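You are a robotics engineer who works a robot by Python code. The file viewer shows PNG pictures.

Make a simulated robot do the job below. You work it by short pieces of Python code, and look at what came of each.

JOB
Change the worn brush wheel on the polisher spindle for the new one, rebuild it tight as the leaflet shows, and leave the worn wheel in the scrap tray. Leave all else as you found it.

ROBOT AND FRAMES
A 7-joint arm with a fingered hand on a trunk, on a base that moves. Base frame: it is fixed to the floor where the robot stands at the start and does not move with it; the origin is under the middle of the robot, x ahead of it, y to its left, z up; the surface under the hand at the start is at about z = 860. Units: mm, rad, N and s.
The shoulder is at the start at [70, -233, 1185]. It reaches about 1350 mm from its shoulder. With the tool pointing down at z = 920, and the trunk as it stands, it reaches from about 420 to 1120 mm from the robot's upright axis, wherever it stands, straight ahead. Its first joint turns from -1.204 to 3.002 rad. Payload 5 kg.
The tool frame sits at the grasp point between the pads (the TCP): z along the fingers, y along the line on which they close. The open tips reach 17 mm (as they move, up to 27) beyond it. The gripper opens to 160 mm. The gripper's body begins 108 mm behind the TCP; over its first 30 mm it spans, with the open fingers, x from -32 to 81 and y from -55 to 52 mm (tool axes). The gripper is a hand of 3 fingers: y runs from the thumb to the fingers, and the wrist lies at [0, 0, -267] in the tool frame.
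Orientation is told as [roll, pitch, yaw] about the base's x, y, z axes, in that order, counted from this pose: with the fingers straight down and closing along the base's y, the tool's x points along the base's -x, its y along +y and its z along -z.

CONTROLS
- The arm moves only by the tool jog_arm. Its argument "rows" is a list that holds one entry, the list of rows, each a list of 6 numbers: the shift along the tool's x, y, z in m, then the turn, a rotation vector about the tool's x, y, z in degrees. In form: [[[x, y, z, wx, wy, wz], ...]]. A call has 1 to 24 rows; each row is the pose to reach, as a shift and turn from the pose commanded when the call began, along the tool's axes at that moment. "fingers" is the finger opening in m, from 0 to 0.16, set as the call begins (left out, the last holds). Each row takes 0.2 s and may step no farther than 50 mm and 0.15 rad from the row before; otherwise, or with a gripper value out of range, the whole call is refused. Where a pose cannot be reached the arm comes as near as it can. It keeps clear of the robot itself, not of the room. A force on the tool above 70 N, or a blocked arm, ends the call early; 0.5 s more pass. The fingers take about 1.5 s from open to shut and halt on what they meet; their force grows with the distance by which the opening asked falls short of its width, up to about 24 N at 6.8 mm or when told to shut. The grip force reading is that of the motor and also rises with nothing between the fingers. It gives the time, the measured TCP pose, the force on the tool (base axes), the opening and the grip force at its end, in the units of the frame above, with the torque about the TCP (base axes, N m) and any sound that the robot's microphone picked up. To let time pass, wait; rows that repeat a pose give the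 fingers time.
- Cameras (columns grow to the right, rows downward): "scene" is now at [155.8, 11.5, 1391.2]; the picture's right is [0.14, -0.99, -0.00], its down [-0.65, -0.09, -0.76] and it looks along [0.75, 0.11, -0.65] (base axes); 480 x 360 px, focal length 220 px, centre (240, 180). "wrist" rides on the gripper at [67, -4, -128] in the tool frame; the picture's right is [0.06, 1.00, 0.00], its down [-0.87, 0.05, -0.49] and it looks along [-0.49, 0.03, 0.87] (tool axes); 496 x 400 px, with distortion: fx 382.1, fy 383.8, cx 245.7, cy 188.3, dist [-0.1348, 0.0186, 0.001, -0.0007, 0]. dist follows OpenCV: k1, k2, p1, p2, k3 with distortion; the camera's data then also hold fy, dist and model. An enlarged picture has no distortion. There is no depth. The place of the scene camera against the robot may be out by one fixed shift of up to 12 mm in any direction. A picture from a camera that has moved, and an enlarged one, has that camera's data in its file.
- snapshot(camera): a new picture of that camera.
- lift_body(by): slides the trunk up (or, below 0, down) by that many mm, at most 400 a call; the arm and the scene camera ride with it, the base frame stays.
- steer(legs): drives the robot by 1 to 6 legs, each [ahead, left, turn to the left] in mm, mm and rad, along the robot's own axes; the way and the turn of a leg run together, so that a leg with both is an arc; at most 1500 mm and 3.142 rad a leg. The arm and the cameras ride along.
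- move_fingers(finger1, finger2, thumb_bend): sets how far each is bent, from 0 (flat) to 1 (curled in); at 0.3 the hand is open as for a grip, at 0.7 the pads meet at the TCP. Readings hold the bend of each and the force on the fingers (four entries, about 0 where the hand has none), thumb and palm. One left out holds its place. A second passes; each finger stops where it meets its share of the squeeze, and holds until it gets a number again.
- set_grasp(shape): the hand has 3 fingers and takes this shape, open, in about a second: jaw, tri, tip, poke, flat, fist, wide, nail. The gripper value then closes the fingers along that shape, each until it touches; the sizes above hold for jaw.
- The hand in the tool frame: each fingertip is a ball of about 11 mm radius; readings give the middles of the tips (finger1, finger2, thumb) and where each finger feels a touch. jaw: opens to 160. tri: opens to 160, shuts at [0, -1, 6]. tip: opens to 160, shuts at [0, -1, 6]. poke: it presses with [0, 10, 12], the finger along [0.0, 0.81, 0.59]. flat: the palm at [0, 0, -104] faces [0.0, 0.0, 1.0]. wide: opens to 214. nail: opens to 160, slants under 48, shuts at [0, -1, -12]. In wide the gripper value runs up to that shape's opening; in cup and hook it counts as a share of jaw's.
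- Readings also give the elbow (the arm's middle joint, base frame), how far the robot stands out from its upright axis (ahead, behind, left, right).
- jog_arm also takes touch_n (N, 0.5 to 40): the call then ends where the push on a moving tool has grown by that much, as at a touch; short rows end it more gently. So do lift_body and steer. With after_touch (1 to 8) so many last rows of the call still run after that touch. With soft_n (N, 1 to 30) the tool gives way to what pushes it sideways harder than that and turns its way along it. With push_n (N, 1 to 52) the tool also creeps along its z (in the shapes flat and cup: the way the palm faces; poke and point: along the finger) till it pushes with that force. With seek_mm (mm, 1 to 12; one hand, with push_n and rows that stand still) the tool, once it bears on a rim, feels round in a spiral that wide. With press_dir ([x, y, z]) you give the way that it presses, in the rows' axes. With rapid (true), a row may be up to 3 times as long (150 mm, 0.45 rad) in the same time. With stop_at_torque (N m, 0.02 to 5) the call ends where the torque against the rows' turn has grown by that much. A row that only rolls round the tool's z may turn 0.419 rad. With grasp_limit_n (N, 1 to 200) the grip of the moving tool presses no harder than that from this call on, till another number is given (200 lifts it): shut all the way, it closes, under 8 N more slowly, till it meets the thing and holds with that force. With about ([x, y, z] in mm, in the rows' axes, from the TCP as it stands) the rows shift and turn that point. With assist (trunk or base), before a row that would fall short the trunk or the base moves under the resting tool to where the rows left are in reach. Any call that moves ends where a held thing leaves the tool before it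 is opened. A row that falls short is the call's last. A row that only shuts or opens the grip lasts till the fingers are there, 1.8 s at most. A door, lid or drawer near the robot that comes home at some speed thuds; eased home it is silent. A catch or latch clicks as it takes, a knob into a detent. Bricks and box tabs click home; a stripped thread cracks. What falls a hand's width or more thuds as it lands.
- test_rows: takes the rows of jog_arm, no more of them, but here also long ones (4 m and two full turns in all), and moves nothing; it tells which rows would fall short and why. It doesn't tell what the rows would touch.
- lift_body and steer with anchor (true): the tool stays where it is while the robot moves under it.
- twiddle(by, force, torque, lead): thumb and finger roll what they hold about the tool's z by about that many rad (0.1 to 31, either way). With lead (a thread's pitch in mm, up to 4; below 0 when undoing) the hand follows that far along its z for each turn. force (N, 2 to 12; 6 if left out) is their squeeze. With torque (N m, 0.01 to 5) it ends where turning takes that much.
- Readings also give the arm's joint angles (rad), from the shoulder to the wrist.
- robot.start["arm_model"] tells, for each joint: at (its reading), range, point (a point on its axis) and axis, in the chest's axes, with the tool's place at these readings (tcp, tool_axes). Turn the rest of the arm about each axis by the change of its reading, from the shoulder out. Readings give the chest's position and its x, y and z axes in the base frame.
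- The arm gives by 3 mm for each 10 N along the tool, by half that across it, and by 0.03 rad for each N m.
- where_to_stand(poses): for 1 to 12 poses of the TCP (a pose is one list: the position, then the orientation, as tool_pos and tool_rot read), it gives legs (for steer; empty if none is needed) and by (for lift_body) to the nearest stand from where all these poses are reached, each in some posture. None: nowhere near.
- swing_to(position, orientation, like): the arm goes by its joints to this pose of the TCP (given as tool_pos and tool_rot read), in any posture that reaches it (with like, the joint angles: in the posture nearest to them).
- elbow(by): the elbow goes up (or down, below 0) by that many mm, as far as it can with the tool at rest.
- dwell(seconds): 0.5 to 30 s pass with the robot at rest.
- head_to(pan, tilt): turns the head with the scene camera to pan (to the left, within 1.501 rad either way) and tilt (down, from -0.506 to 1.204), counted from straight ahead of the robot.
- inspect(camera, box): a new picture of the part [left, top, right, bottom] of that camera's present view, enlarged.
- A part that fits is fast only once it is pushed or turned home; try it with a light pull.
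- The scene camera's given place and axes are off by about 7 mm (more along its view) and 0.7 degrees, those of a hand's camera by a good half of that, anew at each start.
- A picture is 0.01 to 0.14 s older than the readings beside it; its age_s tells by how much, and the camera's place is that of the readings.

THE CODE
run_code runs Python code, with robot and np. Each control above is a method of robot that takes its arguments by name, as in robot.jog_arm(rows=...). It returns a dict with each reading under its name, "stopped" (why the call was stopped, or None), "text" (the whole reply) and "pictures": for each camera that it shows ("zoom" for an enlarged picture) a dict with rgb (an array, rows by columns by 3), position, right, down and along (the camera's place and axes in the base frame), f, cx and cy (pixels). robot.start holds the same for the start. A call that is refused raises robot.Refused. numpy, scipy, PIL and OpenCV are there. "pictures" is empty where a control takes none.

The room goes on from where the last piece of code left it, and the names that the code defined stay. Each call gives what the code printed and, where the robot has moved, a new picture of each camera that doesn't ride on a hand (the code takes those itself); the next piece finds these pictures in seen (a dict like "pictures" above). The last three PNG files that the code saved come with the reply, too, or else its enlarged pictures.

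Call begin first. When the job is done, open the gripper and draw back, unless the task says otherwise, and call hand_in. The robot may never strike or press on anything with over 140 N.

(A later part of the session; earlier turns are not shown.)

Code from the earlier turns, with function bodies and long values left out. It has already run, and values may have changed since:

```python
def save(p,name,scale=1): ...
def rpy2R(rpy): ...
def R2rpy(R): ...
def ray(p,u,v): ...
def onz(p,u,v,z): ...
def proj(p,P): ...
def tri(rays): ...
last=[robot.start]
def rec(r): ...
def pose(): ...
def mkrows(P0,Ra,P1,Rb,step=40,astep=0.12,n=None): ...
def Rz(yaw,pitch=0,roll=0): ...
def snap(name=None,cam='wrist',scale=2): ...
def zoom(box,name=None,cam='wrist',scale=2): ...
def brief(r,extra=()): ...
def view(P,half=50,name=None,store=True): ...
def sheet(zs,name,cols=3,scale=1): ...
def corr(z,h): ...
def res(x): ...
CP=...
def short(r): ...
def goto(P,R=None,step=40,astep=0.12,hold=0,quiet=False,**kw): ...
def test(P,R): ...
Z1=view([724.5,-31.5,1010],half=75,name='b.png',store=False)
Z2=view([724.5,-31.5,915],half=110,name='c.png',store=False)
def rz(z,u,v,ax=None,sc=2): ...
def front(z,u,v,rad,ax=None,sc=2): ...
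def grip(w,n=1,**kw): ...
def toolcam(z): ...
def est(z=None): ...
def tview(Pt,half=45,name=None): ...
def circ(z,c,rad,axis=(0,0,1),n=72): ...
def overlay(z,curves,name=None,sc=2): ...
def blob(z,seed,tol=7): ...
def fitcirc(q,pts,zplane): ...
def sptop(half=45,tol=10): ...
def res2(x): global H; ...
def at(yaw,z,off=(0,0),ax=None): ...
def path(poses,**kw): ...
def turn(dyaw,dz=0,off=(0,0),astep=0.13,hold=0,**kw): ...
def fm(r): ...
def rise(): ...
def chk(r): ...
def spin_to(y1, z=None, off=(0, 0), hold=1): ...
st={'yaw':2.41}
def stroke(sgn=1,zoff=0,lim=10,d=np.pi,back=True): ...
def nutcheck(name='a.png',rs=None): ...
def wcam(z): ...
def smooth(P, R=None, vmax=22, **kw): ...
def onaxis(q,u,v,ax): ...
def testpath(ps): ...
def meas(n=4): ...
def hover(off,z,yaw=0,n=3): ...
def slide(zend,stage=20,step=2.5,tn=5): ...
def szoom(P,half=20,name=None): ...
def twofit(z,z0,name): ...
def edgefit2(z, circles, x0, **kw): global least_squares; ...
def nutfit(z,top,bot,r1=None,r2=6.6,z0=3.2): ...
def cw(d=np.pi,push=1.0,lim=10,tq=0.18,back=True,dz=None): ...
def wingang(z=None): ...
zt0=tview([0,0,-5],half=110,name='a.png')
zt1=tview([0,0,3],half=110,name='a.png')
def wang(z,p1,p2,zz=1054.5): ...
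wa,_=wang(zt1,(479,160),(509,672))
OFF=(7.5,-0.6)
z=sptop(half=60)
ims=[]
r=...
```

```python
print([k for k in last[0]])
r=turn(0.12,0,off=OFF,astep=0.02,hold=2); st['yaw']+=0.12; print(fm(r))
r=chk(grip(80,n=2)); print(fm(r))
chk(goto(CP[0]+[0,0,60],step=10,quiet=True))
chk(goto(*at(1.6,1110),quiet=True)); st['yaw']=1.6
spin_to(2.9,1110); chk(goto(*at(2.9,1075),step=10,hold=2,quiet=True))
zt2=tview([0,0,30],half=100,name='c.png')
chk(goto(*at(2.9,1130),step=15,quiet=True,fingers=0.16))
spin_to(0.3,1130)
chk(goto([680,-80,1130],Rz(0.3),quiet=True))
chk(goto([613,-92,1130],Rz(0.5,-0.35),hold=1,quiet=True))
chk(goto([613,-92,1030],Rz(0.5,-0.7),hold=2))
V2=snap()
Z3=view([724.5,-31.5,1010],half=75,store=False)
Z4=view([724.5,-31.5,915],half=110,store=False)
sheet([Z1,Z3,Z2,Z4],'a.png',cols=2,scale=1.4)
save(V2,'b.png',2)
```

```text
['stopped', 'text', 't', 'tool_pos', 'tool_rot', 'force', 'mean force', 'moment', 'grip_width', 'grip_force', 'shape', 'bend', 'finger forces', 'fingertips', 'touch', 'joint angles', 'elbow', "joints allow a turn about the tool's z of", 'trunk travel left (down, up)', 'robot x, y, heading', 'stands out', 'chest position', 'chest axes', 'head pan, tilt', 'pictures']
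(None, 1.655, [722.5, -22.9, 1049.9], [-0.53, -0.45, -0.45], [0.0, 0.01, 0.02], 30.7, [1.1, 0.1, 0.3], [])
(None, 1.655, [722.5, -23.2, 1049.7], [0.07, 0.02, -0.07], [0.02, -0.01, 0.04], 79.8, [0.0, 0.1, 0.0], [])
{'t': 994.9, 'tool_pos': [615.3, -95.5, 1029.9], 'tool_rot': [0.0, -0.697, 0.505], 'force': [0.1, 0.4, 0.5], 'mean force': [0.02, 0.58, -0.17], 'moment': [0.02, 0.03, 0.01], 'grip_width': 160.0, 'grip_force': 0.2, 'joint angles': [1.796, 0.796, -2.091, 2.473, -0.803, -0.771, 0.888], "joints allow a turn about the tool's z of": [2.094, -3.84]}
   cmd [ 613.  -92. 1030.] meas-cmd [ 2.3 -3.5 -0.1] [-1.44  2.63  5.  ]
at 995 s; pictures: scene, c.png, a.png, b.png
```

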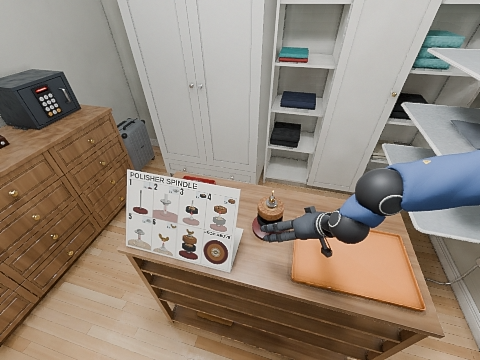

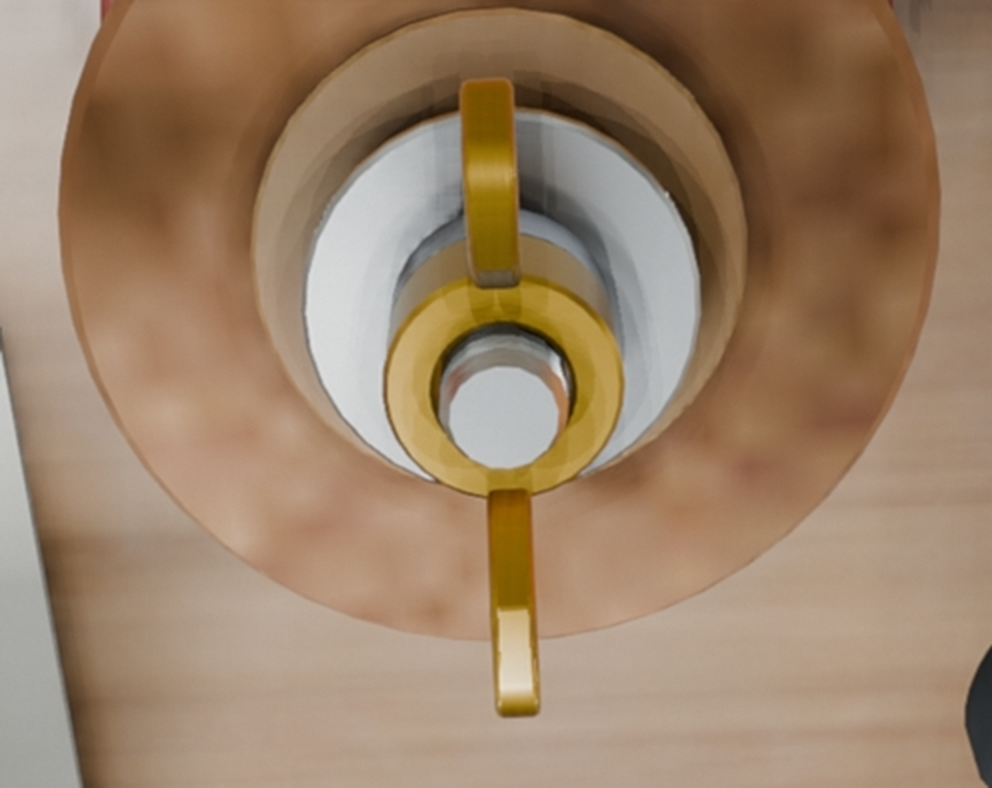

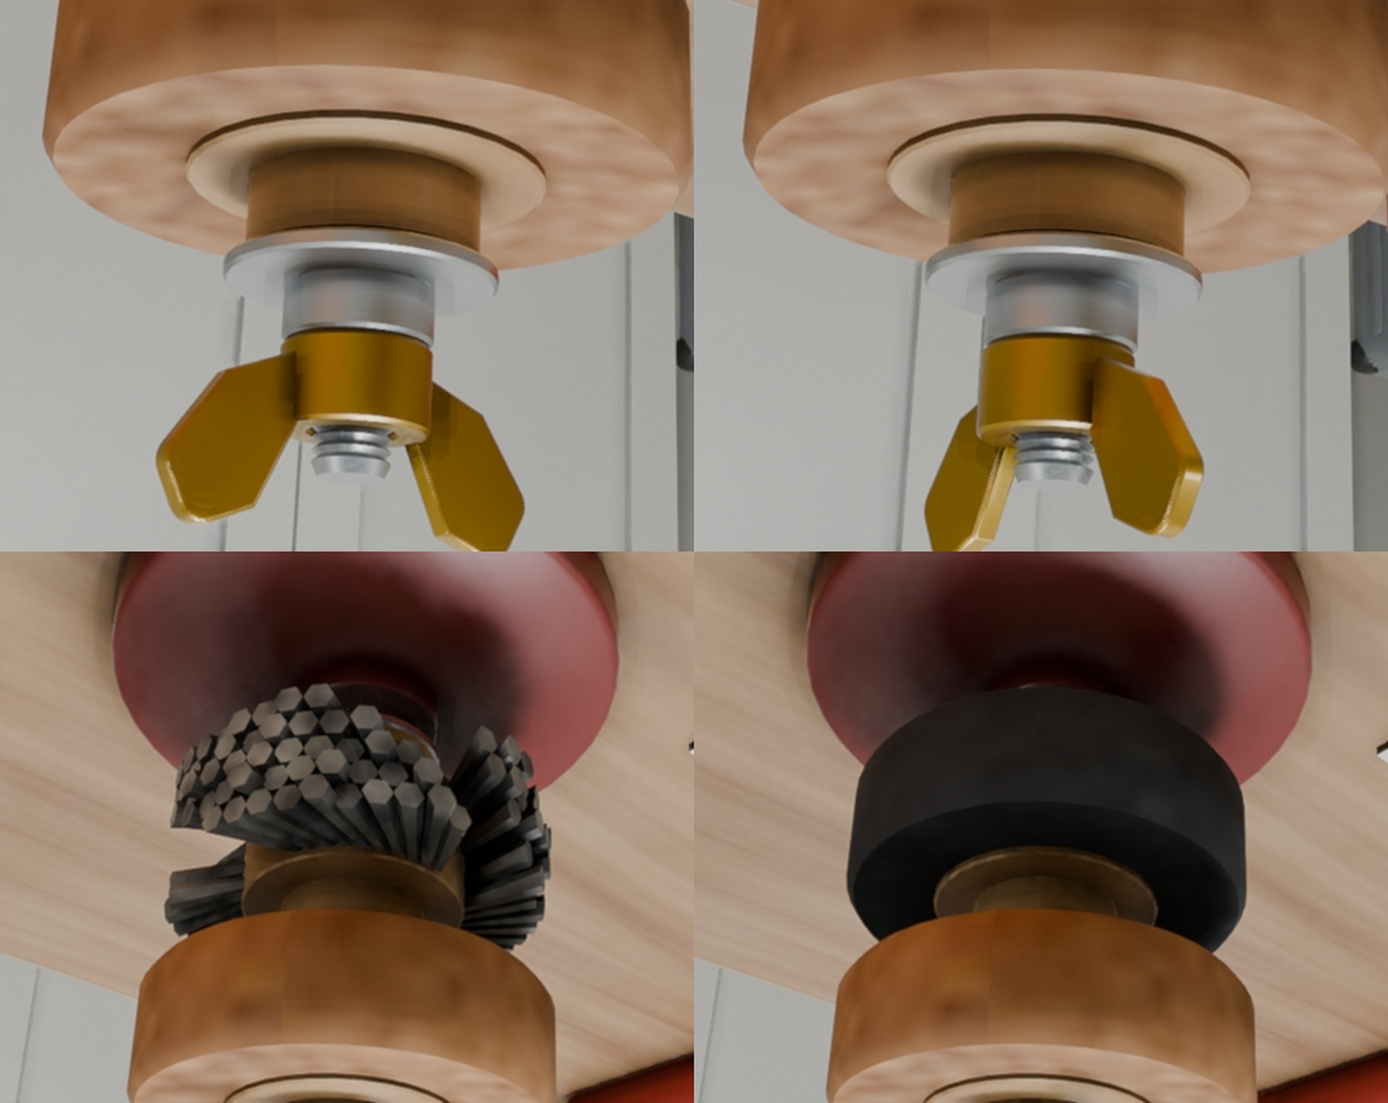

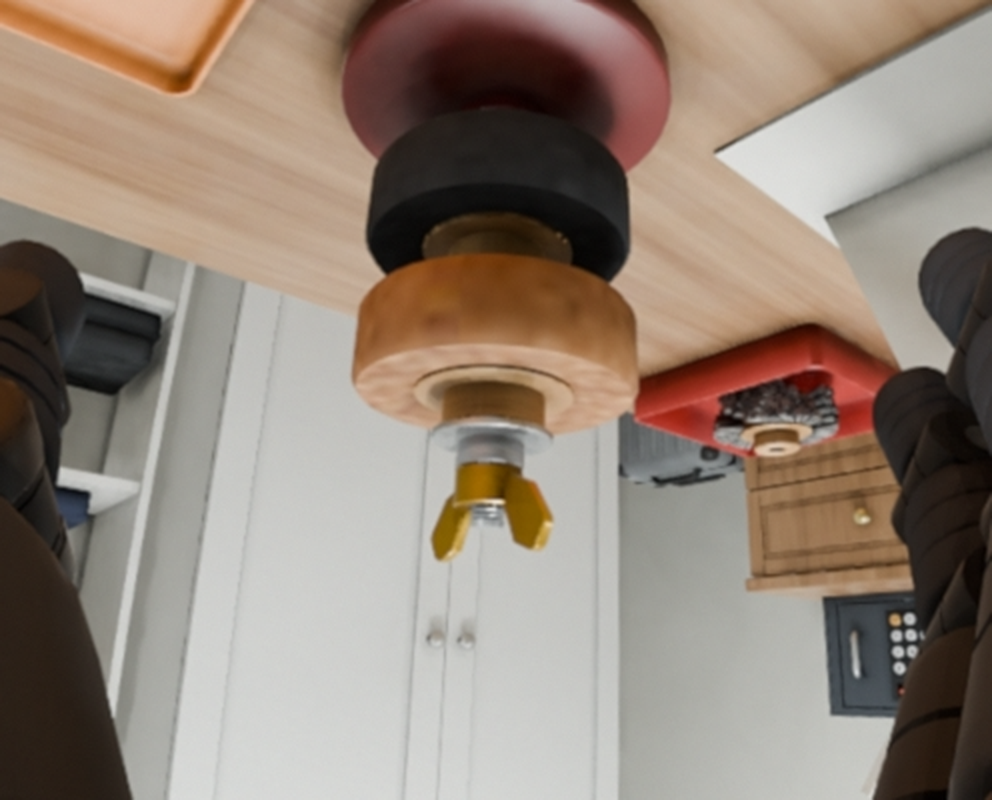

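```python
chk(goto([613,-92,1130],Rz(0.5,-0.35),quiet=True))
chk(goto([640,-200,1280],Rz(0),hold=2))
zoom([115,160,325,280],'a.png',cam='scene')
snap('b.png');
```

```text
{'t': 997.8, 'tool_pos': [637.5, -201.6, 1278.9], 'tool_rot': [0.001, -0.001, 0.006], 'force': [0.1, 0.2, -0.2], 'mean force': [-0.58, -0.65, 0.45], 'moment': [-0.02, 0.0, 0.0], 'grip_width': 160.0, 'grip_force': 0.0, 'joint angles': [2.379, 0.674, -2.1, 2.1, -1.278, 0.525, 1.325], "joints allow a turn about the tool's z of": [1.571, -4.363]}
   cmd [ 640. -200. 1280.] meas-cmd [-2.5 -1.6 -1.1] [ 1. -1.  6.]
at 998 s; pictures: scene, a.png, b.png
```

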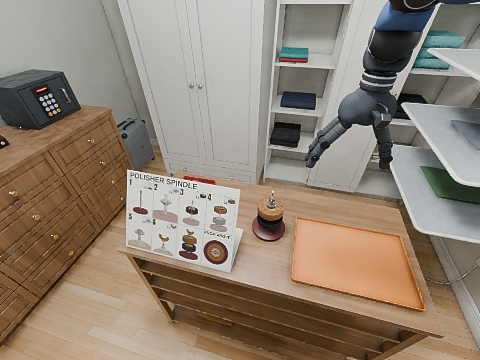

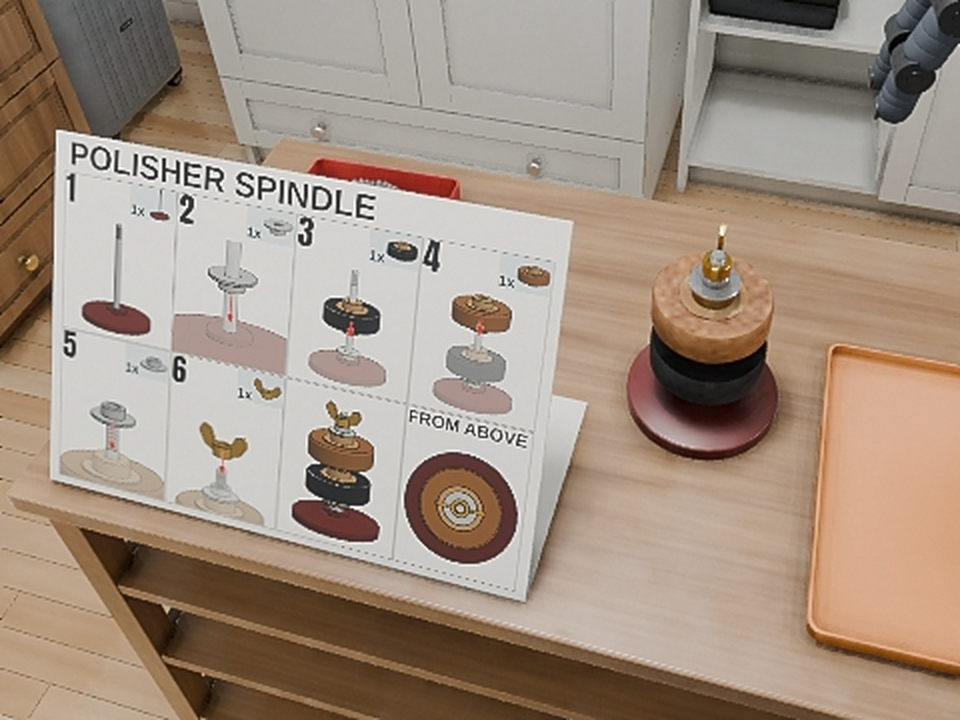

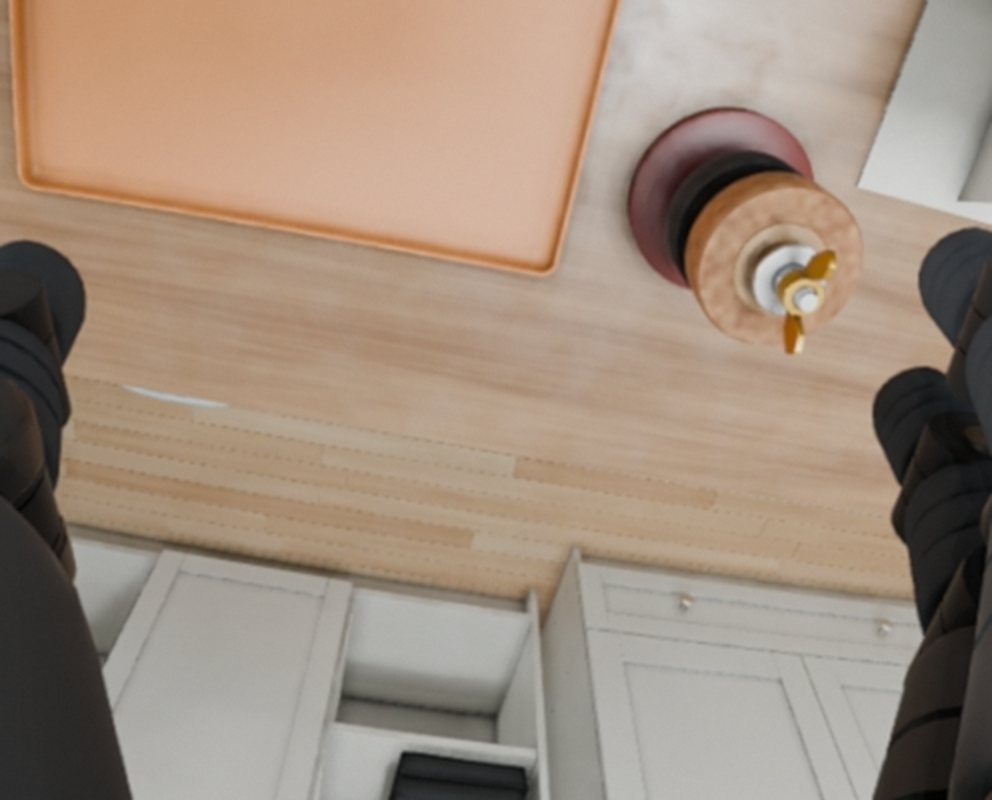

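Request:
hand_in()

```text
Handed in.
```

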